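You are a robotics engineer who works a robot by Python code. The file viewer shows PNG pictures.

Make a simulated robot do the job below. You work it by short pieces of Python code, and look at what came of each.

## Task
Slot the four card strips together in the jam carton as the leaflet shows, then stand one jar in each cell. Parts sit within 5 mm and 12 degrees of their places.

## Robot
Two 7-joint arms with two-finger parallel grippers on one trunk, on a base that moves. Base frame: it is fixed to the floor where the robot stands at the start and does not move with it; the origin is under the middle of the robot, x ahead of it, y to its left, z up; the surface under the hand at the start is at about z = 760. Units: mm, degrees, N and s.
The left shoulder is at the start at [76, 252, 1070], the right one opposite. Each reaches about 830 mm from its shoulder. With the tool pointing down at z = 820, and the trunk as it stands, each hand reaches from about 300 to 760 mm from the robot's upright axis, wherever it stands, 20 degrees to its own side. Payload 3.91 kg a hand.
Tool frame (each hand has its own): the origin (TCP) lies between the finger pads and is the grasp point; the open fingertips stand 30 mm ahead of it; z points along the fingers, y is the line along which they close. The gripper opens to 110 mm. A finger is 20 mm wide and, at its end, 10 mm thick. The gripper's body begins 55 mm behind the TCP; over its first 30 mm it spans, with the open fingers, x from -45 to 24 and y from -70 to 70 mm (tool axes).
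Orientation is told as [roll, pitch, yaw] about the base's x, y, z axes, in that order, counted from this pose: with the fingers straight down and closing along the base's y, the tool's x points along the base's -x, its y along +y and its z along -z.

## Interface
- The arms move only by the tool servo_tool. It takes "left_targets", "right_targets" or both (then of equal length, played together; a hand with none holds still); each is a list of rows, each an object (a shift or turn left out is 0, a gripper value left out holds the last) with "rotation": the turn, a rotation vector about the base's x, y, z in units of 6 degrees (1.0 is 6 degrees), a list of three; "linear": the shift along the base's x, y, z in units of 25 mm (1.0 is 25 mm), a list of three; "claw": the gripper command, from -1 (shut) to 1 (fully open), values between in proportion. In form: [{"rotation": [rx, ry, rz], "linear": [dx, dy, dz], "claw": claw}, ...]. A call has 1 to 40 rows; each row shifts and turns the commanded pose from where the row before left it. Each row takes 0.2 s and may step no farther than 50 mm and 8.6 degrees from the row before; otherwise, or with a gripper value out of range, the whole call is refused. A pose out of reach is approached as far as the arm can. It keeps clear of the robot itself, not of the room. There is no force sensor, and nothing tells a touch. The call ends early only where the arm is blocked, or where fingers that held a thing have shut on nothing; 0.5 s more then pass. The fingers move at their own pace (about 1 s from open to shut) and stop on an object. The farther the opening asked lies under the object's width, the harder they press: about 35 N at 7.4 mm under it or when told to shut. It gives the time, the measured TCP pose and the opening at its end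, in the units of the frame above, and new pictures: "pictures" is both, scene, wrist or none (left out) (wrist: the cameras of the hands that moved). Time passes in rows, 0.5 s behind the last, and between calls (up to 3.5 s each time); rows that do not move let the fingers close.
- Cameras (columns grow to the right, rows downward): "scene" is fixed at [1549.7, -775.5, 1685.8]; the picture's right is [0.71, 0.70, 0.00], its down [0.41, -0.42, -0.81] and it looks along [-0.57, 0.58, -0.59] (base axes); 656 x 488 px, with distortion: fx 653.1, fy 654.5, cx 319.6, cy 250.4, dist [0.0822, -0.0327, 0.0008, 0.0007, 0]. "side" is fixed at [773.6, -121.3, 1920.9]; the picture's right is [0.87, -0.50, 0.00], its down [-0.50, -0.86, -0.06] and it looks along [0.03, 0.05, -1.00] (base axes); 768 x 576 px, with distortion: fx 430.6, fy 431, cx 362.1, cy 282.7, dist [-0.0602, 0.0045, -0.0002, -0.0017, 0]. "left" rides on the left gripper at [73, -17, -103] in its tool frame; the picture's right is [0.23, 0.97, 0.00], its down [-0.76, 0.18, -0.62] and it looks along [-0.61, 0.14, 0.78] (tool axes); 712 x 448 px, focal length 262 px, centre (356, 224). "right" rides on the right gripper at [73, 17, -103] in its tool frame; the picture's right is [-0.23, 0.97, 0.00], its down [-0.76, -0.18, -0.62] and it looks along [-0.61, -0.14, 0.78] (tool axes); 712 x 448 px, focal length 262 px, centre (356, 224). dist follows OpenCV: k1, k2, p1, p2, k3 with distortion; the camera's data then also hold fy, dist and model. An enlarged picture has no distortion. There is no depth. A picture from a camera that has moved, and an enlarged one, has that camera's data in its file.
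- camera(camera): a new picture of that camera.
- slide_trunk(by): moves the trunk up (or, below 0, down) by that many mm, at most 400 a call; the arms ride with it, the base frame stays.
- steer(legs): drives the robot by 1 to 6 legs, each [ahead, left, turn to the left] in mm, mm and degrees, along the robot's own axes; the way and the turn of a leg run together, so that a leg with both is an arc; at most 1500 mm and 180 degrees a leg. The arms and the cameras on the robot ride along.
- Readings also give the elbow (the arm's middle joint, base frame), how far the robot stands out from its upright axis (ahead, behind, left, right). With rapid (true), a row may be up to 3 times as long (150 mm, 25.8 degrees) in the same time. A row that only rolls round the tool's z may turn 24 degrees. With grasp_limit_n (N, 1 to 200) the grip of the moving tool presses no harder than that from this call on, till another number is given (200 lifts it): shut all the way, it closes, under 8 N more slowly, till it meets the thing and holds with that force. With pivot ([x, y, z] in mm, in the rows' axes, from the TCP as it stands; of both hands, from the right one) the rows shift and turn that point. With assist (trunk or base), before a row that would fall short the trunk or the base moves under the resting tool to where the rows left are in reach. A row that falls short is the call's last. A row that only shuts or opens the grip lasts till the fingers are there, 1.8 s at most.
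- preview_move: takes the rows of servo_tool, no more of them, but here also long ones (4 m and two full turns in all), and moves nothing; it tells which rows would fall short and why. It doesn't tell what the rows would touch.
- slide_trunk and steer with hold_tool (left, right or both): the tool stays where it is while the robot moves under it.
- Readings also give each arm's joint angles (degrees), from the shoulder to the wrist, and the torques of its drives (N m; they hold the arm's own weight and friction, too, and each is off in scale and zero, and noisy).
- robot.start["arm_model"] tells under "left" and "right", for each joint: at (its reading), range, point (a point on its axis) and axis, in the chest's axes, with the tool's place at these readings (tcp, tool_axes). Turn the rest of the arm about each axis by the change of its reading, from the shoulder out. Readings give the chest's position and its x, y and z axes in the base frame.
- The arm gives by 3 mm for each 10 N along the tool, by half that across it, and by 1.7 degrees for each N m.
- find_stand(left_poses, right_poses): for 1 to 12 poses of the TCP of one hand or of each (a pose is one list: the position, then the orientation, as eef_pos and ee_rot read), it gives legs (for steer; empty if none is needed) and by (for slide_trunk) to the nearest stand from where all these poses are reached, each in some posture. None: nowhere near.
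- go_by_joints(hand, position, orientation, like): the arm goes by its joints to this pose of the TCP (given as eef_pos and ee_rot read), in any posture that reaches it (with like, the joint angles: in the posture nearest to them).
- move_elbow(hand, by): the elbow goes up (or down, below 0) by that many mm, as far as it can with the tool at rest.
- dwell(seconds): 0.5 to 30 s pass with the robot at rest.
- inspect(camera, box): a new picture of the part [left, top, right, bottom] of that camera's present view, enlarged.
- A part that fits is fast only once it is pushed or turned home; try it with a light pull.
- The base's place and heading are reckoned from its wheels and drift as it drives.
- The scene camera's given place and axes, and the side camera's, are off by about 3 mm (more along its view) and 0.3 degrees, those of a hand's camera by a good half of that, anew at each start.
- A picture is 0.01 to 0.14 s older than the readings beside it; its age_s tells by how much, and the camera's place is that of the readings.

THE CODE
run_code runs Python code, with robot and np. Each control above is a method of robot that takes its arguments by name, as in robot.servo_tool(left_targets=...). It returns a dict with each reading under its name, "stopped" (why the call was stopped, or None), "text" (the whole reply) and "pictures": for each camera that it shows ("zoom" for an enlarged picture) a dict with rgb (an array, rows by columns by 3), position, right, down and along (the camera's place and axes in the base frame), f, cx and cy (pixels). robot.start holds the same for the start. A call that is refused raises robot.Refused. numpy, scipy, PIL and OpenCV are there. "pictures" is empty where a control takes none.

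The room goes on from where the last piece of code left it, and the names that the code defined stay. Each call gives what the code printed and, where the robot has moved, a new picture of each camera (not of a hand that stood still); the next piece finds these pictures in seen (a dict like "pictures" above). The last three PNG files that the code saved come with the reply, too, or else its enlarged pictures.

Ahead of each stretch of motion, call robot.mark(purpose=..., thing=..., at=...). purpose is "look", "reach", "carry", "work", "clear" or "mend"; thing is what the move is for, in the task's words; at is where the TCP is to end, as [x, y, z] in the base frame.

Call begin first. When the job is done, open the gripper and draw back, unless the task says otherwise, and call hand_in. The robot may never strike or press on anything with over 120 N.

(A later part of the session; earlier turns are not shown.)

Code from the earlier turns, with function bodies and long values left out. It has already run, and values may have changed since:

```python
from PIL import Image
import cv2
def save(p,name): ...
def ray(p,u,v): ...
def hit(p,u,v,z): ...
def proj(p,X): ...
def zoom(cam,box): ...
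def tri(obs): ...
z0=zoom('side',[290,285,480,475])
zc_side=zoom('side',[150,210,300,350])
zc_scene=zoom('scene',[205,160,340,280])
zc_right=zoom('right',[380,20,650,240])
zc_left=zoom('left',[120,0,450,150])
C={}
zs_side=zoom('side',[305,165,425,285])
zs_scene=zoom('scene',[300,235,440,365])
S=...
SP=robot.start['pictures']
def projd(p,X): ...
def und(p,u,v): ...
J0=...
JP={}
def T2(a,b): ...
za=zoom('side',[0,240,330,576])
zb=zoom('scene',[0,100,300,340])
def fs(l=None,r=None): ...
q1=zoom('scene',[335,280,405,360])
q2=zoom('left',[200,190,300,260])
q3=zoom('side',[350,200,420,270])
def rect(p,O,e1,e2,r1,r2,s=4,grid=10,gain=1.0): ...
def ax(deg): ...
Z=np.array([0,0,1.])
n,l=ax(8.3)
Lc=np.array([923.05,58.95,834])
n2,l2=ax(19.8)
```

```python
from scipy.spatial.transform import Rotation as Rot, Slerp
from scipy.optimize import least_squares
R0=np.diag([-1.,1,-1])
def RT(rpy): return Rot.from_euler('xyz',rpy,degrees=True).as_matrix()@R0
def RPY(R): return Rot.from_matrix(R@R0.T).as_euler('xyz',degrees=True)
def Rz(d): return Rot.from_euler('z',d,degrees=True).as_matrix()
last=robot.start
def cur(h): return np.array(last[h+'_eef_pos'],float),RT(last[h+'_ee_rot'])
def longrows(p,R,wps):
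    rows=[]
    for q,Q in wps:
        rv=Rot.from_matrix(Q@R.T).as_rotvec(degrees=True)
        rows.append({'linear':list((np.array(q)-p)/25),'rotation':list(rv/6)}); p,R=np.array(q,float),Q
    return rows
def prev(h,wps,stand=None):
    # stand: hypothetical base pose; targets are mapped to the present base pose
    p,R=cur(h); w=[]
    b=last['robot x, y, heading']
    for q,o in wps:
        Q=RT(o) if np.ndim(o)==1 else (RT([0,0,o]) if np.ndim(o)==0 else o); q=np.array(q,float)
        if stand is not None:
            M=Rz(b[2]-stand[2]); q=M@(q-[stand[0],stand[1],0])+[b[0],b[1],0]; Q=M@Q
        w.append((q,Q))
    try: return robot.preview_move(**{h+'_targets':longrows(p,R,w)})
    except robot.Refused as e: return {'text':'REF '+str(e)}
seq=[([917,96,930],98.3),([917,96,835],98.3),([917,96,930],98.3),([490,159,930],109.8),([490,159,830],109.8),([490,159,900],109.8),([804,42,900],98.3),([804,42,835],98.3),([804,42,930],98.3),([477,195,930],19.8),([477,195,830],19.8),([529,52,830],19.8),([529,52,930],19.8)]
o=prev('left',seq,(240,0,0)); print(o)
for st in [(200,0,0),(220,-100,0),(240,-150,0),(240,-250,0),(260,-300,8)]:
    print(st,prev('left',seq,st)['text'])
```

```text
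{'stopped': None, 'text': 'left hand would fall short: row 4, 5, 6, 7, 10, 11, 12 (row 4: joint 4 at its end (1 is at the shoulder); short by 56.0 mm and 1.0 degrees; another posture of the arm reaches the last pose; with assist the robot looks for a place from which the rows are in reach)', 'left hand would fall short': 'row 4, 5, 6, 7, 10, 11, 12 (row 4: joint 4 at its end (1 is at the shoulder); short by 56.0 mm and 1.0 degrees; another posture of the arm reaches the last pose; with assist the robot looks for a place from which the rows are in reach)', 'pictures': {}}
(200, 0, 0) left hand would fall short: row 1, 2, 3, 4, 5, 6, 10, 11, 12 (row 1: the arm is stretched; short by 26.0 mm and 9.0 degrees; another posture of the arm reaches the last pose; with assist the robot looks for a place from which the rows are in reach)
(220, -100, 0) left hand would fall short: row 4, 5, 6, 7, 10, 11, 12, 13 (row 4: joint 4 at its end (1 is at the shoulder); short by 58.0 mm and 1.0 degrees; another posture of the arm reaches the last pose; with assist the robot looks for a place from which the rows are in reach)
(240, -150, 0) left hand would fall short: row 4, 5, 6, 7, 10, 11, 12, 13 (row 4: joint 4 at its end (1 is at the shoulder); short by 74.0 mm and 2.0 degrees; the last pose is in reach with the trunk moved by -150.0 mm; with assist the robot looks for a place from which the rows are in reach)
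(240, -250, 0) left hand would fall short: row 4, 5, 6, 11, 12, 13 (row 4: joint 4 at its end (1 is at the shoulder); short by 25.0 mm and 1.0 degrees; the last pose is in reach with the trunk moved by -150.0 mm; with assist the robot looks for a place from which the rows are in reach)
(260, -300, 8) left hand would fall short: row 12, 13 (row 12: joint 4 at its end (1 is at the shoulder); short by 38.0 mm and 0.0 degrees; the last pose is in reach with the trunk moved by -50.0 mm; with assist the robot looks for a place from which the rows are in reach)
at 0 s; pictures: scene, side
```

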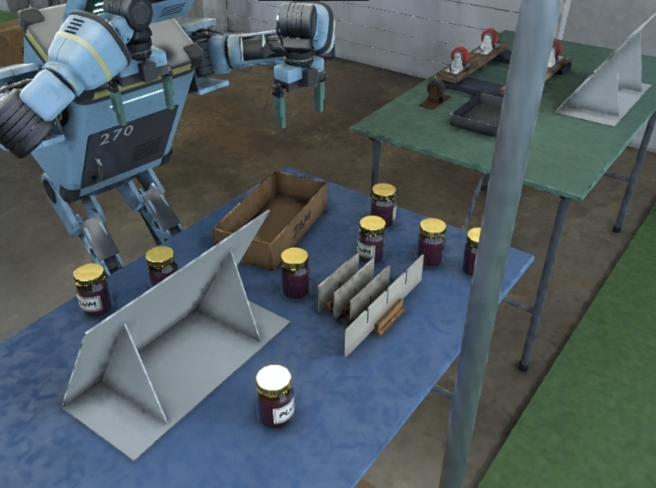

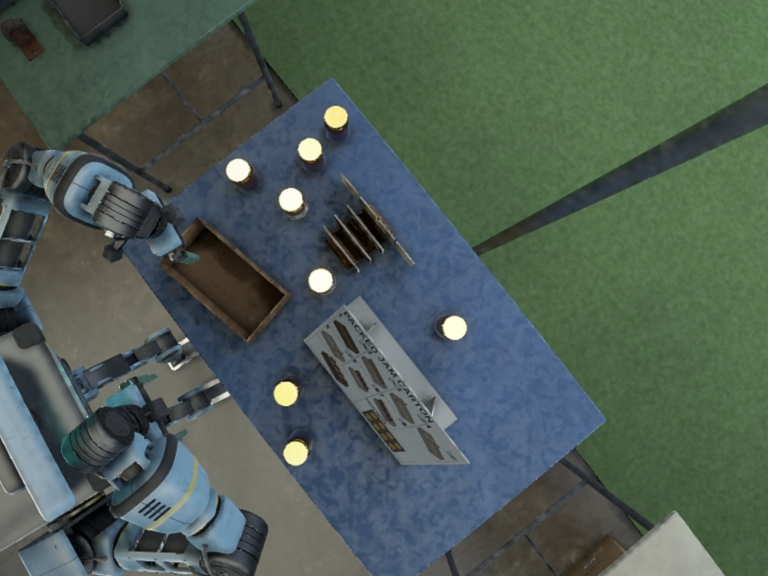

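```python
from scipy.ndimage import map_coordinates, gaussian_filter1d
SZ={'side':(768,576),'scene':(656,488),'left':(712,448),'right':(712,448)}
def mosaic(cam,box,k):
    W,H=SZ[cam]; tw,th=W/k,H/k
    box=[max(box[0],0),max(box[1],0),min(box[2],W),min(box[3],H)]
    def st(a,b,t,M):
        if b-a<=t: return [min(max((a+b-t)/2,0),M-t)]
        return np.linspace(a,b-t,int(np.ceil((b-a-t)/(t*0.88)))+1)
    zs=[zoom(cam,[x,y,x+tw,y+th]) for x in st(box[0],box[2],tw,W) for y in st(box[1],box[3],th,H)]
    f=np.mean([z['f'] for z in zs])
    x0=min(-z['cx']/z['f'] for z in zs);x1=max((z['rgb'].shape[1]-z['cx'])/z['f'] for z in zs)
    y0=min(-z['cy']/z['f'] for z in zs);y1=max((z['rgb'].shape[0]-z['cy'])/z['f'] for z in zs)
    w,h=int((x1-x0)*f),int((y1-y0)*f); out=np.zeros((h,w,3),np.uint8); cx,cy=-x0*f,-y0*f
    for z in zs:
        s=f/z['f']; M=np.array([[s,0,cx-s*z['cx']],[0,s,cy-s*z['cy']]])
        im=cv2.warpAffine(z['rgb'],M,(w,h),flags=cv2.INTER_CUBIC,borderMode=cv2.BORDER_REPLICATE)
        m=cv2.warpAffine(np.ones(z['rgb'].shape[:2],np.uint8),M,(w,h),flags=cv2.INTER_NEAREST)>0
        out[m]=im[m]
    p={k_:np.array(zs[0][k_],float) for k_ in('position','right','down','along')}
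    p.update(rgb=out,f=f,cx=cx,cy=cy,cam=cam); return p
M0={'side':mosaic('side',[155,100,420,350],5),'scene':mosaic('scene',[205,160,490,365],5),'left':mosaic('left',[120,0,460,270],3),'right':mosaic('right',[390,20,660,250],4)}
print({k:v['rgb'].shape for k,v in M0.items()})
def adj(p,d):
    q=dict(p); M=Rot.from_rotvec(d[3:6],degrees=True).as_matrix()
    q['position']=p['position']+d[:3]
    for k in('right','down','along'): q[k]=M@p[k]
    return q
def box_edges(O,M,lo,hi):
    E=[]
    for a in range(3):
        b,c=(a+1)%3,(a+2)%3
        for sb in(0,1):
            for sc in(0,1):
                p=np.zeros(3);p[b]=(lo,hi)[sb][b];p[c]=(lo,hi)[sc][c];q=p.copy();p[a]=lo[a];q[a]=hi[a]
                E.append((O+M@p,O+M@q,M[:,b]*(2*sb-1),M[:,c]*(2*sc-1)))
    return E
def carton_geo(c,dim,zt):
    # c: x,y,ztop,yaw ; dim: inner half n, inner half l, wall
    O=np.array(c[:3]);M=Rz(c[3]);a,b,t=dim;h=c[2]-zt
    E=box_edges(O,M,[-a-t,-b-t,-h],[a+t,b+t,0])
    for s in(-1,1):
        E.append((O+M@[s*a,-b,0],O+M@[s*a,b,0],Z,-s*M[:,0]))
        E.append((O+M@[-a,s*b,0],O+M@[a,s*b,0],Z,-s*M[:,1]))
    S=[(O,M,[-a-t,-b-t,-h],[-a,b+t,0]),(O,M,[a,-b-t,-h],[a+t,b+t,0]),(O,M,[-a,-b-t,-h],[a,-b,0]),(O,M,[-a,b,-h],[a,b+t,0])]
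    return E,S
def SM(s): return Rz(s[3])@Rot.from_euler('xy',s[4:6],degrees=True).as_matrix()
def strip_geo(s,L,Hh=70,T=4):
    # s: top centre xyz, yaw of normal, in-plane tilt, lean
    O=np.array(s[:3]);M=SM(s);lo=[-T/2,-L/2,-Hh];hi=[T/2,L/2,0]
    return box_edges(O,M,lo,hi),[(O,M,lo,hi)]
def blocked(X,Cp,S):
    d=Cp-X;L=np.linalg.norm(d);d=d/L
    for O,M,lo,hi in S:
        o=M.T@(X-O);e=M.T@d; e=np.where(abs(e)<1e-9,1e-9,e)
        t1=(np.array(lo)+0.02-o)/e;t2=(np.array(hi)-0.02-o)/e
        tn=np.minimum(t1,t2).max();tf=np.maximum(t1,t2).min()
        if tf>max(tn,0.5) and tn<L: return True
    return False
def find_edges(p,E,S,win,step=10,minG=2.0,only=None):
    out=[];img=p['rgb'];H,W=img.shape[:2]
    for i,(A,B,n1,n2) in enumerate(E):
        if only is not None and i not in only: continue
        v=p['position']-A
        if (v@n1>0)==(v@n2>0): continue
        L=np.linalg.norm(B-A);N=max(int((L-6)/step),1)
        for t in (3+(np.arange(N)+0.5)*(L-6)/N)/L:
            X=A+(B-A)*t; dep=(X-p['position'])@p['along']
            if dep<20: continue
            e=(B-A)/L*min(step,L-6)*0.4
            u=proj(p,X); u0=proj(p,X-e);u1=proj(p,X+e); tl=np.linalg.norm(u1-u0)
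            if tl<4: continue
            tg=(u1-u0)/tl;nr=np.array([-tg[1],tg[0]]); sc=p['f']/dep; w=max(win*sc,3)
            s=np.arange(-w-3,w+3.01,0.5);a=np.linspace(-tl/2,tl/2,13)
            P=u+s[:,None,None]*nr+a[None,:,None]*tg
            if P.min()<1 or P[...,0].max()>W-2 or P[...,1].max()>H-2: continue
            if blocked(X-e,p['position'],S) or blocked(X+e,p['position'],S): continue
            raw=cv2.remap(img,P[...,0].astype(np.float32),P[...,1].astype(np.float32),cv2.INTER_LINEAR).astype(float)
            if (raw.sum(-1)==0).mean()>0.2: continue
            pr=raw.mean(1)
            g=np.linalg.norm(gaussian_filter1d(pr,2,axis=0,order=1),axis=1)*2
            gw=g*np.exp(-0.5*(s/w)**2)
            pk=[j for j in range(1,len(s)-1) if g[j]>=g[j-1] and g[j]>g[j+1] and abs(s[j])<=w]
            if not pk: continue
            j=max(pk,key=lambda j:gw[j])
            if g[j]<minG: continue
            off=s[j]+0.25*(g[j-1]-g[j+1])/(g[j-1]-2*g[j]+g[j+1])
            out.append((i,t,u+off*nr,sc))
    return out
def edge_res(p,E,obs):
    if not obs: return np.zeros(0)
    I=[o[0] for o in obs];t=np.array([o[1] for o in obs])[:,None];U=np.array([o[2] for o in obs]);sc=np.array([o[3] for o in obs])
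    A=np.array([e[0] for e in E])[I];B=np.array([e[1] for e in E])[I]
    a=proj(p,A+(B-A)*(t-0.01));b=proj(p,A+(B-A)*(t+0.01));d=b-a;d/=np.linalg.norm(d,axis=1)[:,None]
    return ((U-a)[:,1]*d[:,0]-(U-a)[:,0]*d[:,1])/sc
def overlay(p,E,obs=(),maxw=1500,gain=1.3,crop=True):
    im=np.clip(p['rgb']*gain,0,255).astype(np.uint8).copy()
    for A,B,n1,n2 in E:
        v=p['position']-A
        if (v@n1>0)==(v@n2>0): continue
        P=A+(B-A)*np.linspace(0,1,40)[:,None]; P=P[(P-p['position'])@p['along']>20]
        for u in proj(p,P):
            if np.abs(u).max()<1e4: cv2.circle(im,(int(u[0]*8),int(u[1]*8)),8,(0,255,0),-1,cv2.LINE_AA,3)
    r=edge_res(p,E,obs)
    for o,e in zip(obs,r): cv2.circle(im,(int(o[2][0]*8),int(o[2][1]*8)),24,(255,0,0) if abs(e)>0.6 else (0,255,255),1,cv2.LINE_AA,3)
    if crop and len(obs):
        U=np.array([o[2] for o in obs]);a=np.maximum(U.min(0)-60,0).astype(int);b=(U.max(0)+60).astype(int); im=im[a[1]:b[1],a[0]:b[0]]
    if im.shape[1]>maxw: im=cv2.resize(im,None,fx=maxw/im.shape[1],fy=maxw/im.shape[1],interpolation=cv2.INTER_AREA)
    return im
def solve(P,prior,model,wins,extra=None,sig=0.3,verbose=True,step=10):
    # model(P)-> list of (pic,E,S); prior: name->(mean,sigma)
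    keys=list(prior);sz=[len(P[k]) for k in keys]
    def un(x):
        Q=dict(P);i=0
        for k,s in zip(keys,sz): Q[k]=x[i:i+s];i+=s
        return Q
    x=np.concatenate([np.array(P[k],float) for k in keys])
    mu=np.concatenate([np.array(prior[k][0],float) for k in keys]);sg=np.concatenate([np.ones(s)*prior[k][1] for k,s in zip(keys,sz)])
    obs=[]
    for w in wins:
        obs=[find_edges(p,E,S,w,step) if w else [] for p,E,S in model(un(x))]
        c=max(w/4,0.25)
        def f(x):
            Q=un(x);r=np.concatenate([edge_res(p,E,o) for (p,E,S),o in zip(model(Q),obs)])
            r=np.sign(r)*c*np.sqrt(np.log1p((r/c)**2))/sig
            return np.concatenate([r,(x-mu)/sg]+([extra(Q,w)] if extra else []))
        so=least_squares(f,x,x_scale=sg,max_nfev=30); x=so.x
    Q=un(x); sd=un(np.sqrt(np.diag(np.linalg.inv(so.jac.T@so.jac))))
    if verbose:
        with np.printoptions(precision=2):
            for k in keys: print(k,Q[k],'+-',sd[k])
        for (p,E,S),o in zip(model(Q),obs):
            r=edge_res(p,E,o)
            if len(r): print(p['cam'],len(r),'med %.2f out %d'%(np.median(abs(r)),(abs(r)>0.6).sum()),end='; ')
        print()
    return Q,obs
P0={'side':np.zeros(6),'scene':np.zeros(6),'left':np.zeros(6),'right':np.zeros(6),
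 'c':np.array([499.,123,828,19.8]),'cd':np.array([75,151,4.]),'zt':np.array([754.]),'sd':np.array([300,148,70,4.]),
 'L':np.r_[Lc,8.45,0,0],'s3':np.r_[Lc-40.6*n,8.45,0,0],'s2':np.r_[Lc-81*n,8.45,0,0],'s1':np.r_[Lc-121.2*n,8.45,0,0]}
def rack_solid(P):
    O=np.array([*(P['s3'][:2]+P['s2'][:2])/2,P['L'][2]]); return (O,Rz(8.45),[-76,-52,-82],[76,52,-53])
def model0(P):
    E,S=carton_geo(P['c'],P['cd'],P['zt'][0])
    for k in('L','s1','s2','s3'):
        e,s=strip_geo(P[k],P['sd'][0 if k=='L' else 1],P['sd'][2],P['sd'][3]);E+=e;S+=s
    S.append(rack_solid(P))
    return [(adj(M0[k],P[k]),E,S) for k in M0]
C['farR'][0]=(zc_side,646,350); C['farR'].append((zc_left,163,295)); C['farL'].append((zc_left,670,237))
cn={id(zc_side):'side',id(zc_scene):'scene',id(zc_right):'right',id(zc_left):'left',id(zs_side):'side',id(zs_scene):'scene',id(q2):'left'}
S['s1L'].append((q2,505,341)); Spts=S
def ptres(P,w):
    r=[];a,b,t=P['cd']
    for k,o in C.items():
        X=P['c'][:3]+Rz(P['c'][3])@[(a+t)*(1 if 'far' in k else -1),(b+t)*(1 if k[-1]=='L' else -1),0]
        for p,u,v in o:
            q=adj(p,P[cn[id(p)]]); r+=list((proj(q,X)-[u,v])*((X-q['position'])@q['along'])/q['f'])
    for k,o in Spts.items():
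        s=P['L' if 'long' in k else k[:2]];L=P['sd'][0 if 'long' in k else 1]
        X=s[:3]+SM(s)@[0,L/2*(1 if k[-1]=='L' else -1),0]
        for p,u,v in o:
            q=adj(p,P[cn[id(p)]]); r+=list((proj(q,X)-[u,v])*((X-q['position'])@q['along'])/q['f'])
    return np.array(r)/(0.7 if not w else 2)
pr0={'side':(np.zeros(6),np.array([3,3,5,.3,.3,.3])),'scene':(np.zeros(6),np.array([4,4,4,.3,.3,.3])),'left':(np.zeros(6),np.array([2,2,2,.2,.2,.2])),'right':(np.zeros(6),np.array([2,2,2,.2,.2,.2])),
 'c':(P0['c'],20),'cd':(P0['cd'],np.array([2,2,.5])),'zt':(P0['zt'],10),'sd':(P0['sd'],np.array([3,3,3,.3]))}
for k in('L','s1','s2','s3'): pr0[k]=(P0[k],np.array([20,20,20,2,.05,1]))
P1,_=solve(P0,pr0,model0,[0],ptres)
P1['zt']=np.array([P1['c'][2]-74])
P1,ob=solve(P1,pr0,model0,[2.5,1.5,1.0],ptres)
ms=model0(P1)
for i,nm in enumerate('abc'): Image.fromarray(overlay(ms[i][0],ms[i][1],ob[i])).save(nm+'.png')
```

```text
{'side': (1253, 1332, 3), 'scene': (1025, 1419, 3), 'left': (807, 1020, 3), 'right': (919, 1079, 3)}
side [-1.32  0.6  -1.28  0.07  0.11 -0.23] +- [2.6  2.58 2.65 0.15 0.14 0.13]
scene [ 0.53 -1.12  1.94  0.01  0.27  0.03] +- [3.29 3.08 3.03 0.12 0.14 0.12]
left [ 0.63  0.64 -0.76  0.01  0.    0.17] +- [1.56 1.65 1.53 0.18 0.18 0.14]
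right [-0.05 -0.63  0.23 -0.14  0.12 -0.03] +- [1.64 1.59 1.54 0.15 0.16 0.14]
c [498.98 123.59 833.03  19.53] +- [1.57 1.72 2.08 0.13]
cd [ 74.55 150.32   3.93] +- [0.54 0.66 0.47]
zt [754.] +- [10.]
sd [298.68 147.31  70.     4.  ] +- [1.09 0.59 3.   0.3 ]
L [919.15  58.73 838.87   8.12   0.     0.  ] +- [1.88 1.83 2.18 0.19 0.05 1.  ]
s1 [800.54  41.5  839.7    8.13   0.    -0.  ] +- [1.73 1.68 2.02 0.31 0.05 1.  ]
s2 [840.07  47.56 838.82   8.07   0.     0.  ] +- [1.79 1.75 2.14 0.31 0.05 1.  ]
s3 [879.65  53.37 838.39   7.98   0.01   0.  ] +- [1.84 1.78 2.16 0.31 0.05 1.  ]

side [ 1.94  0.54 -2.    0.07  0.19 -0.19] +- [1.81 1.72 2.03 0.07 0.08 0.1 ]
scene [ 0.06 -1.72 -0.53  0.12  0.31 -0.03] +- [2.91 2.68 1.84 0.03 0.05 0.1 ]
left [-0.79  0.85 -0.27  0.06 -0.25  0.23] +- [1.33 1.47 1.32 0.12 0.07 0.1 ]
right [-0.01 -0.67  0.22  0.04  0.11 -0.13] +- [1.44 1.39 1.31 0.07 0.06 0.1 ]
c [499.72 124.41 834.03  19.63] +- [1.29 1.39 1.69 0.1 ]
cd [ 74.87 150.57   3.59] +- [0.18 0.35 0.09]
zt [758.66] +- [1.8]
sd [298.71 147.56  69.82   3.84] +- [0.81 0.45 0.34 0.13]
L [920.38  58.67 840.39   8.26  -0.01  -0.09] +- [1.55 1.47 1.68 0.1  0.04 0.09]
s1 [801.8   41.41 840.53   8.3   -0.01  -0.01] +- [1.4  1.4  1.68 0.12 0.05 0.14]
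s2 [841.34  47.19 840.62   8.28   0.     0.01] +- [1.45 1.43 1.69 0.12 0.05 0.16]
s3 [880.93  52.74 840.63   8.29  -0.01  -0.08] +- [1.49 1.47 1.69 0.12 0.05 0.2 ]
side 241 med 0.05 out 4; scene 264 med 0.04 out 5; left 87 med 0.07 out 8; right 123 med 0.08 out 3;
at 0 s; pictures: a.png, b.png, c.png
```

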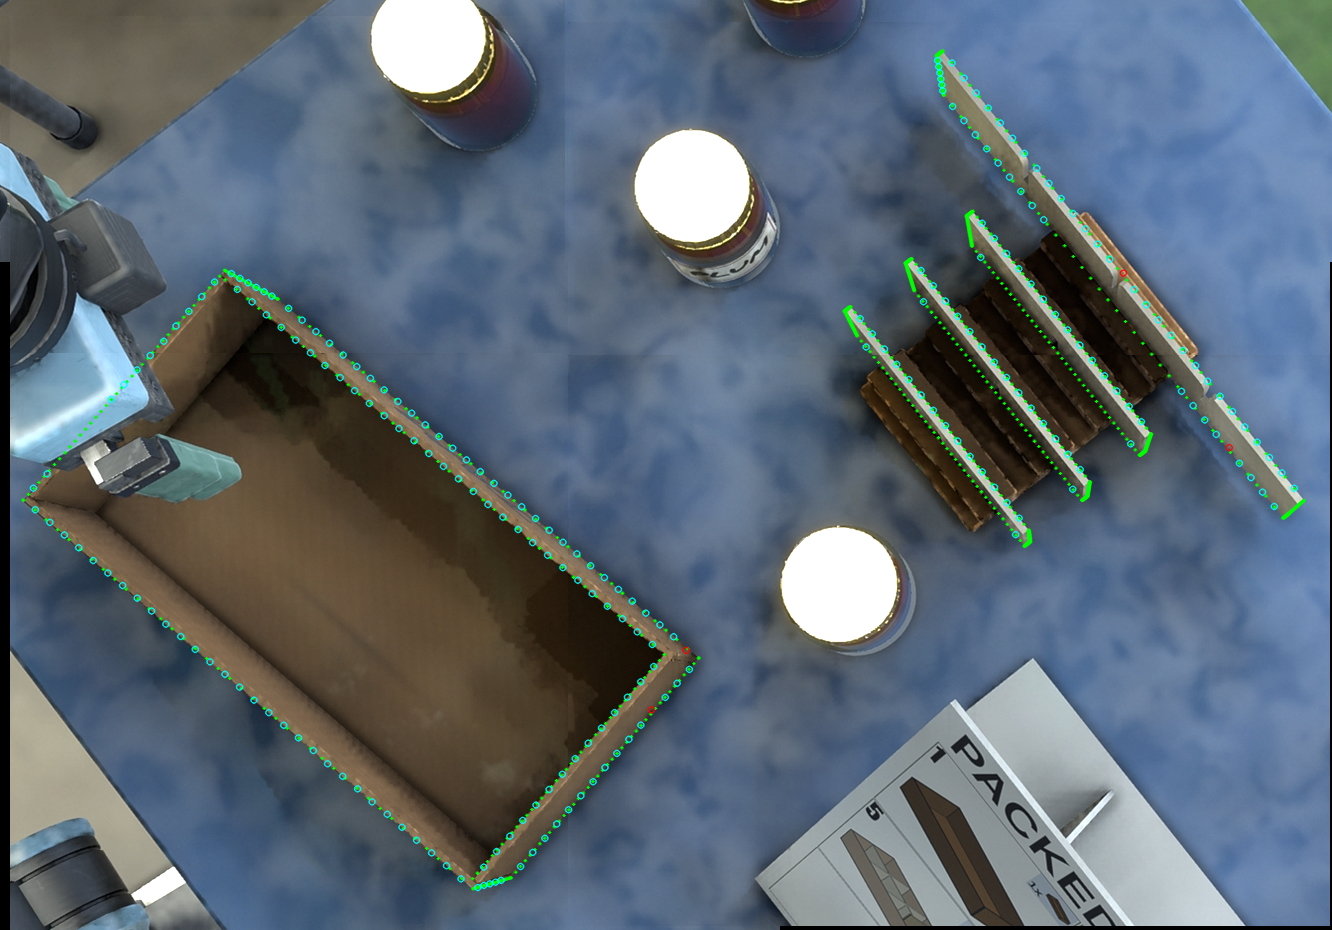

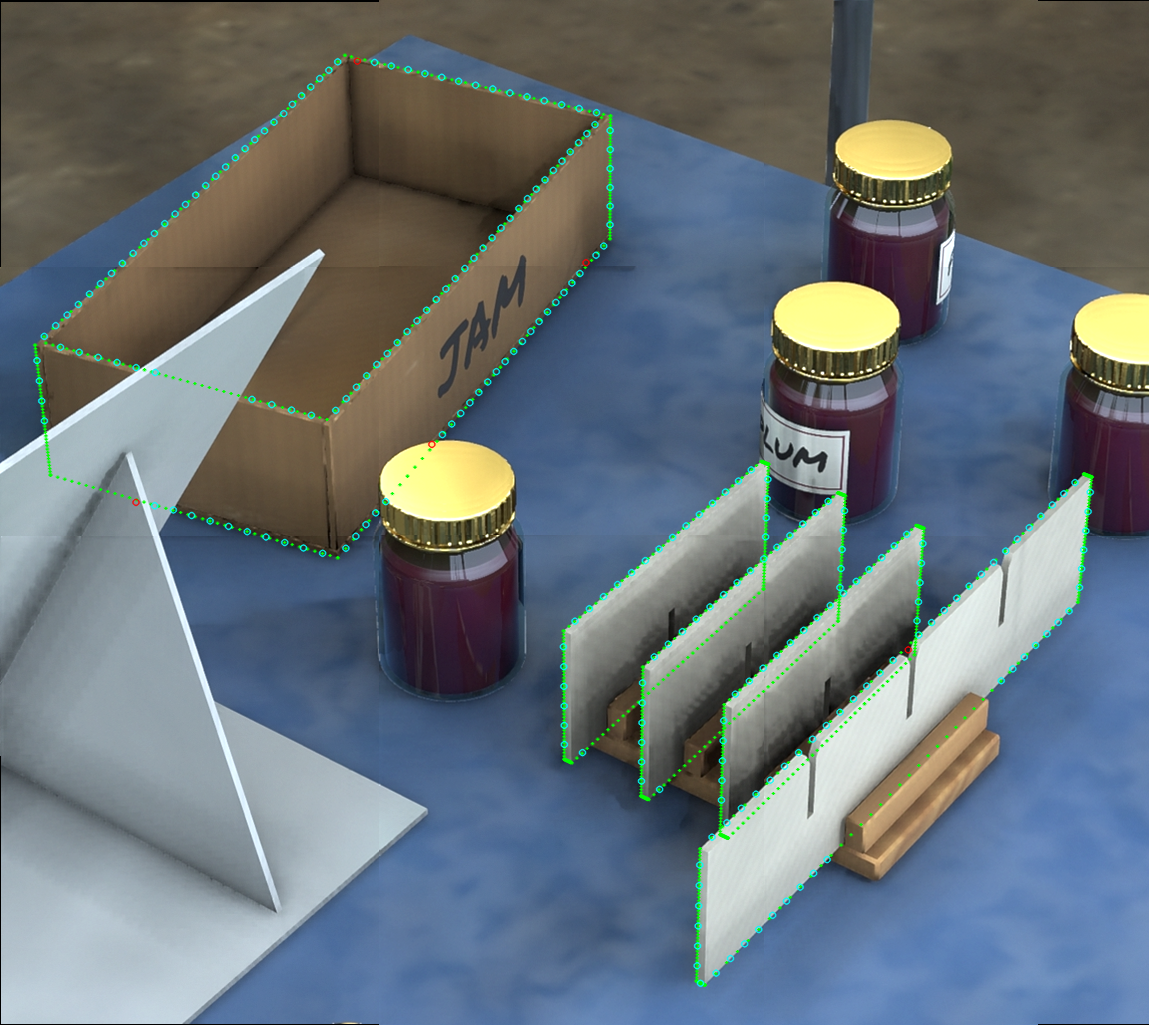

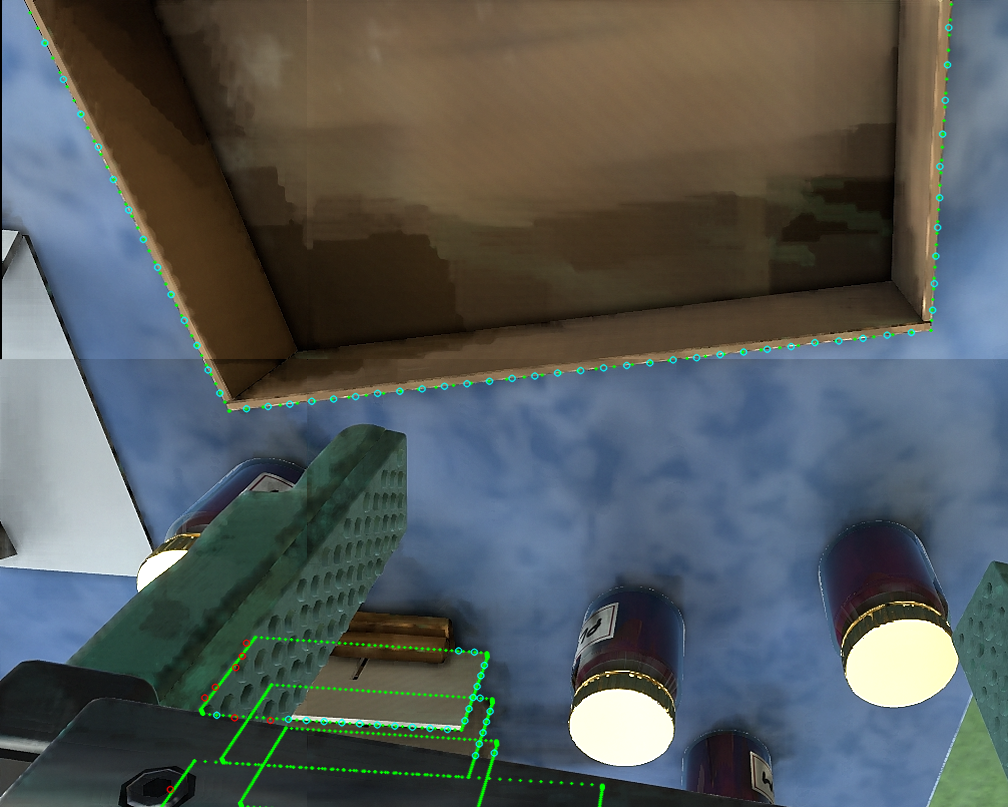

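```python
CAL={k:P1[k].copy() for k in('side','scene')}
def wz(cam,X,k=6):
    u=projd(SP[cam],X);W,H=SZ[cam];w,h=W/k/2,H/k/2
    u=np.clip(u,[w,h],[W-w,H-h])
    z=zoom(cam,[u[0]-w,u[1]-h,u[0]+w,u[1]+h]);z['cam']=cam; return adj(z,CAL[cam])
def ring(c,r,z,up,N=16):
    E=[]
    for a in np.arange(N)*2*np.pi/N:
        d=np.array([np.cos(a),np.sin(a),0]);t=np.array([-d[1],d[0],0]);X=np.array([c[0],c[1],z])+r*d
        E.append((X-4.5*t,X+4.5*t,Z*up,d))
    return E
def cyl_sides(c,r,z0,z1,Cp):
    v=Cp[:2]-c[:2];D=np.linalg.norm(v);E=[]
    if D<=r: return [(Z*0,Z*10,Z,Z)]*2
    for s in(-1,1):
        a=np.arctan2(v[1],v[0])+s*np.arccos(r/D);X=np.array([c[0]+r*np.cos(a),c[1]+r*np.sin(a),0]);w=np.r_[v/D,0]
        E.append((X+Z*z0,X+Z*z1,w,-w))
    return E
JZ={k:(wz('side',X-[0,0,40]),wz('scene',X-[0,0,40])) for k,X in JP.items()}
JW={};tiles=[];tiles2=[]
for k,(a,b) in J0.items():
    X,_=tri([(adj(SP['side'],CAL['side']),*und(SP['side'],*a)),(adj(SP['scene'],CAL['scene']),*und(SP['scene'],*b))])
    X=hit(adj(SP['side'],CAL['side']),*und(SP['side'],*a),855)
    def mj(P): 
        j=P['j'];return [(p,ring(j,j[3],j[2],1,32)+cyl_sides(j,j[3],j[2]-15,j[2],p['position']),[]) for p in JZ[k]]
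    Q,o=solve({'j':np.r_[X,28]},{'j':(np.r_[X,28],np.array([5,5,5,2]))},mj,[4,2,1.2],verbose=False)
    JW[k]=Q['j'];print(k,Q['j'],[len(x) for x in o])
    for i,T in((0,tiles),(1,tiles2)):
        p,E,_=mj(Q)[i];j=Q['j']
        im=overlay(p,E+ring(j,32.5,758.6,-1)+cyl_sides(j,32.5,759,825,p['position']),o[i],crop=False);h,w=im.shape[:2];T.append(im[h//2-180:h//2+180,w//2-170:w//2+170])
Image.fromarray(np.vstack([np.hstack(tiles[:4]),np.hstack(tiles[4:])])).save('a.png')
Image.fromarray(np.vstack([np.hstack(tiles2[:4]),np.hstack(tiles2[4:])])).save('b.png')
# trunk front corners by symmetry about y=0
zb2=adj(zb,CAL['scene'])
for nm,(a,b) in {'bottom':((165,210),(362,125)),'bottom2':((160,186),(366,104)),'knee':((205,245),(328,185))}.items():
    def f(x): return np.r_[proj(zb2,[x[0],-x[1],x[2]])-a,proj(zb2,[x[0],x[1],x[2]])-b]
    so=least_squares(f,[0,100,700]);print(nm,so.x,so.fun)
ch=np.array(last['chest position']);CA=np.array(last['chest axes'])
def f(x): return np.r_[proj(zb2,[x[0],-x[1],x[2]])-(165,210),proj(zb2,[x[0],x[1],x[2]])-(362,125)]
print(CA@(least_squares(f,[0,100,700]).x-ch))
save(zoom('scene',[0,0,300,230]),'c.png')
```

```text
A [675.2 339.7 858.4  28.7] [19, 12]
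B [754.  205.  858.6  28.8] [19, 14]
C [859.3 293.2 858.5  28.9] [19, 14]
D [958.8 334.7 858.5  28.8] [19, 7]
E [717.4  -8.5 858.2  28.7] [18, 17]
F [ 945.  -275.9  858.1   28.7] [17, 18]
G [ 505.6 -206.3  858.    28.8] [19, 16]
H [ 454.1 -343.8  858.1   28.7] [19, 18]
bottom [ -8.5 159.8 746.5] [-0.7 -1.8  0.8  2. ]
bottom2 [  4.6 163.  787.7] [-0. -0.  0.  0.]
knee [-38.9 105.  652.8] [-1.2 -2.7  1.3  2.9]
[ 118.4  158.8 -319.2]
at 0 s; pictures: a.png, b.png, c.png
```

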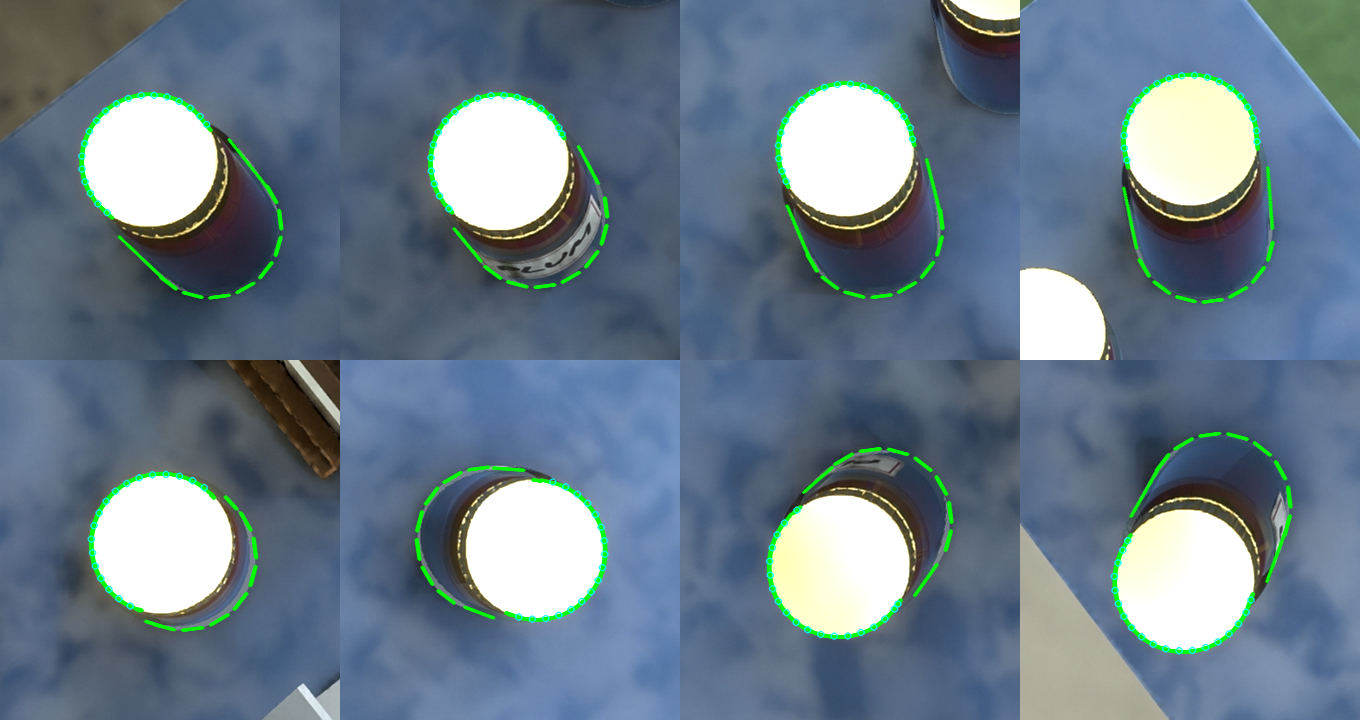

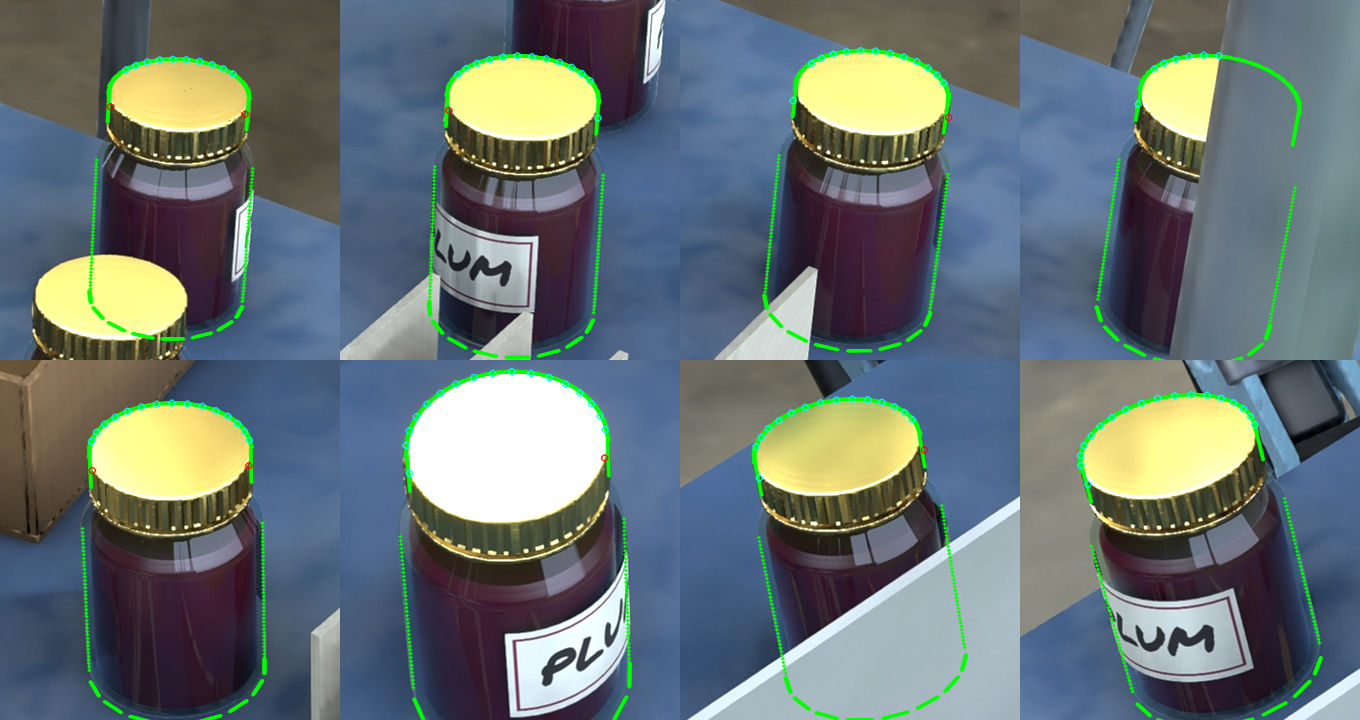

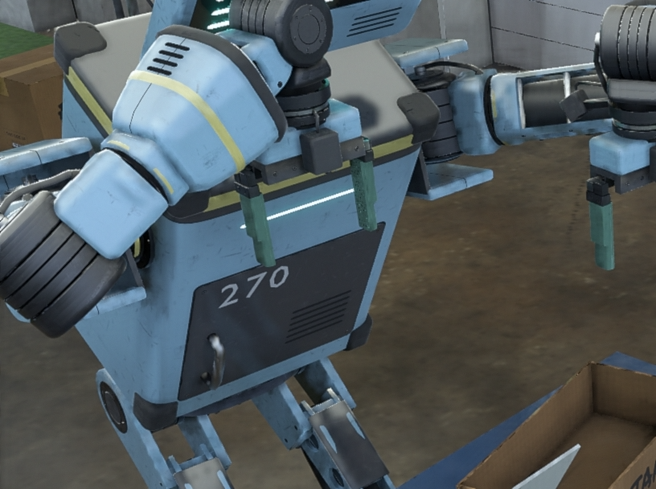

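```python
AM=robot.start['arm_model']
def fk(h,q):
    m=AM[h];R=np.eye(3);t=np.zeros(3);pts=[]
    for i in range(7):
        p=np.array(m['point'][i]);a=np.array(m['axis'][i]);pts.append(R@p+t)
        Q=Rot.from_rotvec(a/np.linalg.norm(a)*np.radians(q[i]-m['at'][i])).as_matrix()
        t=t+R@(p-Q@p);R=R@Q
    return R@np.array(m['tcp'])+t,R@np.array(m['tool_axes']).T,np.array(pts)
for q4 in(2,10,20,40,60,90,130,140,144):
    q=np.array(AM['left']['at']);q[3]=q4;_,_,pts=fk('left',q);print(q4,round(np.linalg.norm(pts[5]-pts[1])),end='; ')
print()
sW=adj(SP['side'],CAL['side'])
n,l=ax(8.28); cn_,cl_=ax(P1['c'][3]); Cc=np.r_[P1['c'][:2],0]
print('edge',[hit(sW,*und(sW,*uv),758.6)@n for uv in[(128,258),(370,572)]])
print('leaf',tri([(adj(z0,CAL['side']),260,58),(adj(SP['scene'],CAL['scene']),*und(SP['scene'],269,210))])[0],tri([(adj(z0,CAL['side']),638,541),(adj(SP['scene'],CAL['scene']),*und(SP['scene'],85,333))])[0])
def at(p,z): return np.array([p[0],p[1],z],float)
PITCH=75.65
def seqs():
    g=P1['L'][:3]; s=[(at(g,930),98.3),(at(g,835),98.3),(at(g,950),98.3),(at(Cc,950),109.6),(at(Cc,827),109.6),(at(Cc,905),109.6)]
    for k,i in(('s3',1),('s2',0),('s1',-1)):
        g=P1[k][:3]+20*l;t=Cc+i*PITCH*cl_+20*cn_
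        s+=[(at(g,905),98.3),(at(g,835),98.3),(at(g,945),98.3),(at(t,935),19.6),(at(t,880),19.6),(at(t,827),19.6),(at(t,905),19.6)]
    return s
for st in[(274,-397,0),(265,-385,0),(255,-370,0),(270,-370,0),(280,-380,0),(250,-397,0)]:
    print(st,prev('left',seqs(),st)['text'])
    print('   F',prev('left',[(at(JW['F'],1000)+[0,250,0],90),(at(JW['F'],900),90),(at(JW['F'],866),90)],st)['text'])
```

```text
2 641; 10 643; 20 641; 40 622; 60 584; 90 495; 130 326; 140 276; 144 256; 
edge [np.float64(326.33128776733895), np.float64(326.2022523274797)]
leaf [ 744.   -94.5 1023.4] [ 802.6 -508.6 1023.1]
(274, -397, 0) REF row 24 goes too far
   F every row is in reach
(265, -385, 0) REF row 24 goes too far
   F every row is in reach
(255, -370, 0) REF row 24 goes too far
   F every row is in reach
(270, -370, 0) REF row 24 goes too far
   F every row is in reach
(280, -380, 0) REF row 24 goes too far
   F every row is in reach
(250, -397, 0) REF row 24 goes too far
   F every row is in reach
at 0 s; pictures: scene, side
```

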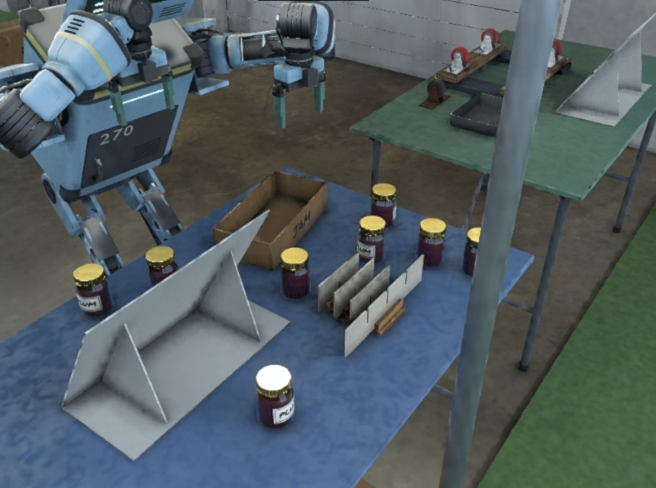

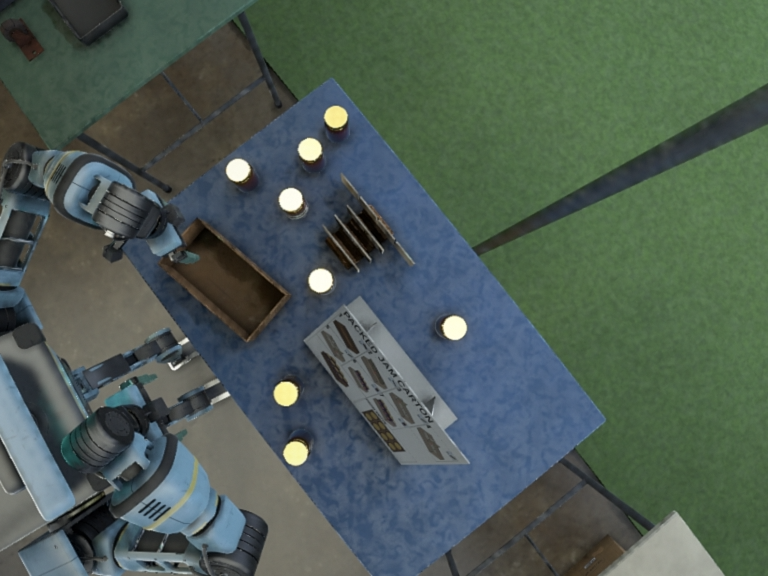

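```python
s=seqs()
def cell(r,i): return Cc+r*PITCH/2*cn_+(1.5-i)*PITCH*cl_
for st in[(274,-397,0),(265,-385,0),(280,-380,0)]:
    print(st,prev('left',s[:13],st)['text'],'|',prev('left',s[:3]+s[13:],st)['text'])
    for j,i in(('E',3),('B',2),('A',1),('F',0)):
        print('  ',j,prev('left',[(at(JW[j],910),64.6),(at(JW[j],866),64.6),(at(JW[j],985),64.6),(at(cell(1,i),985),64.6),(at(cell(1,i),870),64.6)],st)['text'])
for st in[(265,60,0),(262,90,0),(255,60,-10),(240,60,-15),(240,100,-15)]:
    b=np.array([st[0],st[1],0]);print(st,'belly',326.3-max(n@(b+Rz(st[2])@[0,y,0]) for y in(-165,165)),'S',b+Rz(st[2])@[76,252,0])
    for j,i in(('D',3),('C',2)):
        print('  ',j,prev('left',[(at(JW[j],910),64.6),(at(JW[j],866),64.6),(at(JW[j],985)-30*n,64.6),(at(cell(-1,i),985),64.6),(at(cell(-1,i),870),64.6)],st)['text'])
```

```text
(274, -397, 0) every row is in reach | every row is in reach
   E every row is in reach
   B every row is in reach
   A every row is in reach
   F every row is in reach
(265, -385, 0) every row is in reach | every row is in reach
   E every row is in reach
   B every row is in reach
   A every row is in reach
   F every row is in reach
(280, -380, 0) every row is in reach | every row is in reach
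   E every row is in reach
   B every row is in reach
   A every row is in reach
   F every row is in reach
(265, 60, 0) belly 31.659902496040786 S [341. 312.   0.]
   D left hand would fall short: row 4, 5 (row 4: the arm would meet the other arm; short by 120.0 mm and 0.0 degrees; another posture of the arm reaches the last pose; with assist the robot looks for a place from which the rows are in reach)
   C left hand would fall short: row 4, 5 (row 4: the arm would meet the robot's body; short by 58.0 mm and 0.0 degrees; the last pose is in reach with the trunk moved by 50.0 mm; with assist the robot looks for a place from which the rows are in reach)
(262, 90, 0) belly 30.308307375281174 S [338. 342.   0.]
   D left hand would fall short: row 4, 5 (row 4: the arm would meet the other arm; short by 170.0 mm and 0.0 degrees; another posture of the arm reaches the last pose; with assist the robot looks for a place from which the rows are in reach)
   C left hand would fall short: row 4, 5 (row 4: the arm would meet the robot's body; short by 54.0 mm and 0.0 degrees; the last pose is in reach with the trunk moved by 50.0 mm; with assist the robot looks for a place from which the rows are in reach)
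(255, 60, -10) belly 13.563373705764093 S [373.6 295.    0. ]
   D left hand would fall short: row 4, 5 (row 4: the arm would meet the robot's body; short by 14.0 mm and 0.0 degrees; another posture of the arm reaches the last pose; with assist the robot looks for a place from which the rows are in reach)
   C left hand would fall short: row 4, 5 (row 4: the arm would meet the robot's body; short by 60.0 mm and 0.0 degrees; the last pose is in reach with the trunk moved by 100.0 mm; with assist the robot looks for a place from which the rows are in reach)
(240, 60, -15) belly 14.948979348516389 S [378.6 283.7   0. ]
   D every row is in reach
   C left hand would fall short: row 4, 5 (row 4: the arm would meet the robot's body; short by 49.0 mm and 0.0 degrees; the last pose is in reach with the trunk moved by 100.0 mm; with assist the robot looks for a place from which the rows are in reach)
(240, 100, -15) belly 9.18854804642632 S [378.6 323.7   0. ]
   D every row is in reach
   C left hand would fall short: row 4, 5 (row 4: the arm would meet the robot's body; short by 36.0 mm and 0.0 degrees; another posture of the arm reaches the last pose; with assist the robot looks for a place from which the rows are in reach)
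at 0 s; pictures: scene, side
```

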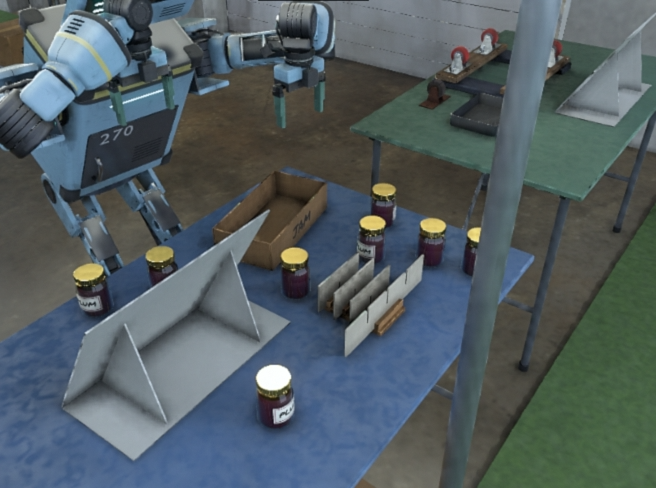

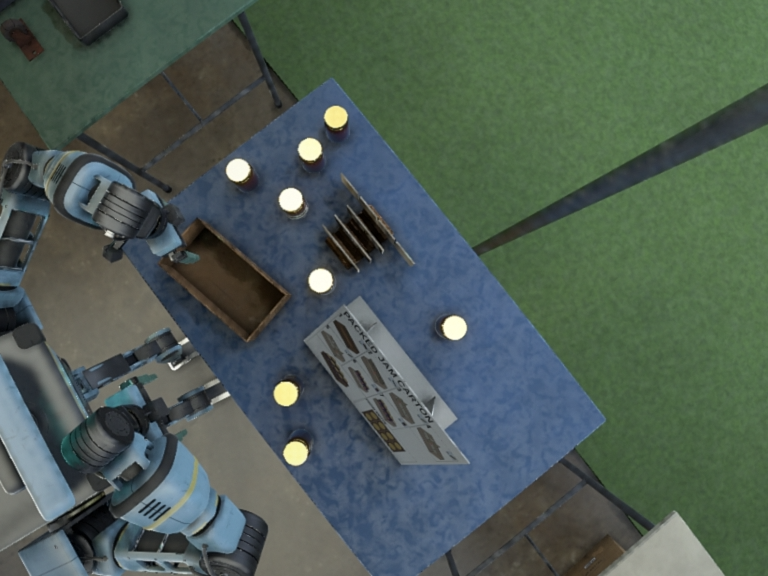

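```python
def clawv(w): return float(np.clip(w/55-1,-1,1))
def asR(o): return RT([0,0,o]) if np.ndim(o)==0 else (RT(o) if np.ndim(o)==1 else np.array(o))
def path_rows(p,R,wps,v=42,w=7.5,blend=40,acc=14,vend=None,width=None,width_at=0.0):
    pts=[np.array(p,float)]+[np.array(q,float) for q,o in wps];Rs=[R]
    for q,o in wps: Rs.append(Rs[-1] if o is None else asR(o))
    sl=Slerp(np.arange(len(pts)),Rot.from_matrix(Rs))
    U=np.linspace(0,len(pts)-1,400*(len(pts)-1)+1);P=np.array([np.interp(U,np.arange(len(pts)),[q[i] for q in pts]) for i in range(3)]).T
    for i in range(1,len(pts)-1):
        la=np.linalg.norm(pts[i]-pts[i-1]);lb=np.linalg.norm(pts[i+1]-pts[i]);b=min(blend[i-1] if np.ndim(blend) else blend,la*.49,lb*.49)
        if b<0.5: continue
        ua,ub=i-b/la,i+b/lb;m=(U>ua)&(U<ub);t=np.interp(U[m],[ua,i,ub],[0,.5,1])[:,None]
        A=pts[i]+(pts[i-1]-pts[i])*b/la;B=pts[i]+(pts[i+1]-pts[i])*b/lb
        P[m]=(1-t)**2*A+2*t*(1-t)*pts[i]+t*t*B
    RR=sl(U);ds=np.maximum(np.linalg.norm(np.diff(P,axis=0),axis=1),np.degrees((RR[1:]*RR[:-1].inv()).magnitude())*v/w)+1e-9
    s=np.r_[0,np.cumsum(ds)];sm=(s[1:]+s[:-1])/2
    vel=np.minimum(v,np.minimum(np.sqrt(2*acc*sm),np.sqrt(2*(vend or acc)*(s[-1]-sm))))
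    T=np.r_[0,np.cumsum(ds/vel)];N=max(int(np.ceil(T[-1])),1);u=np.interp(np.linspace(0,T[-1],N+1),T,U)
    Q=np.array([np.interp(u,U,P[:,i]) for i in range(3)]).T;RQ=sl(u);rows=[]
    for i in range(N):
        r={'linear':[float(x) for x in (Q[i+1]-Q[i])/25],'rotation':[float(x) for x in (RQ[i+1]*RQ[i].inv()).as_rotvec(degrees=True)/6]}
        if width is not None and i>=int(width_at*N): r['claw']=clawv(width)
        rows.append(r)
    return rows
def show(h):
    print('t',last['t'],'stop',last['stopped'],'|',last[h+'_eef_pos'],last[h+'_ee_rot'],'w',last[h+'_gripper_width'],'elbow',last[h+'_elbow'],'\n  q',last[h+'_joint angles'],'tq',last[h+'_joint torques'],'base',last['robot x, y, heading'],'chest',last['chest position'])
def servo(h,rows,quiet=False,**kw):
    global last
    for i in range(0,len(rows),40):
        last=robot.servo_tool(**{h+'_targets':rows[i:i+40]},**kw)
        if last['stopped']: break
    if not quiet or last['stopped']: show(h)
    if last['stopped']: print(last['text']); raise RuntimeError(last['stopped'])
    return last
def go(h,wps,**kw):
    p,R=cur(h); return servo(h,path_rows(p,R,wps,**kw))
def mark(purpose,thing,p): robot.mark(purpose=purpose,thing=thing,at=[float(x) for x in p])
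drive=np.array([274,-390,0.])
pre=at(P1['L'],915)
print(prev('left',[(pre-drive,98.3)])['text'])
mark('reach','long card strip',pre)
go('left',[(pre-drive,98.3)],width=26)
last=robot.steer(legs=[[274,-390,0]]); print(last['text'])
```

```text
every row is in reach
t 3.6 stop None | [648.6, 447.8, 914.1] [0.1, 0.2, 98.4] w 25.8 elbow [341.2, 455.7, 1092.1] 
  q [127.9, 42.7, -95.5, 49.8, -85.6, 91.8, -74.7] tq [15.98, -1.32, 9.66, 0.51, -0.26, -0.08, 0.02] base [-1.3, -1.3, -0.1] chest [59.2, 1.2, 1078.4]
t: 7.9
left_eef_pos: [927.3, 56.4, 915.3]
left_ee_rot: [-0.1, 0.2, 98.6]
left_gripper_width: 25.8
left_joint angles: [127.9, 42.9, -95.5, 50.1, -85.6, 91.8, -74.6]
left_joint torques: [16.03, -1.37, 9.55, 0.12, -0.13, 0.01, -0.07]
left_elbow: [619.5, 60.8, 1093.7]
right_eef_pos: [636.9, -488.2, 1121.2]
right_ee_rot: [0.0, 0.0, 0.2]
right_gripper_width: 110.2
right_joint angles: [137.7, 24.5, -60.4, 113.6, -59.8, 115.3, -80.1]
right_joint torques: [17.51, 0.42, 4.26, -5.2, 0.03, -0.05, -0.18]
right_elbow: [657.8, -757.7, 1170.0]
trunk travel left (down, up): [-332.0, 183.0]
robot x, y, heading: [284.6, -393.0, 0.3]
stands out: [706.0, 310.0, 523.0, 438.0]
chest position: [341.3, -394.6, 1078.6]
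chest axes: [[0.8491, 0.0049, -0.5282], [-0.0056, 1.0, 0.0002], [0.5282, 0.0028, 0.8491]]
at 8 s; pictures: scene, right, left, side
```

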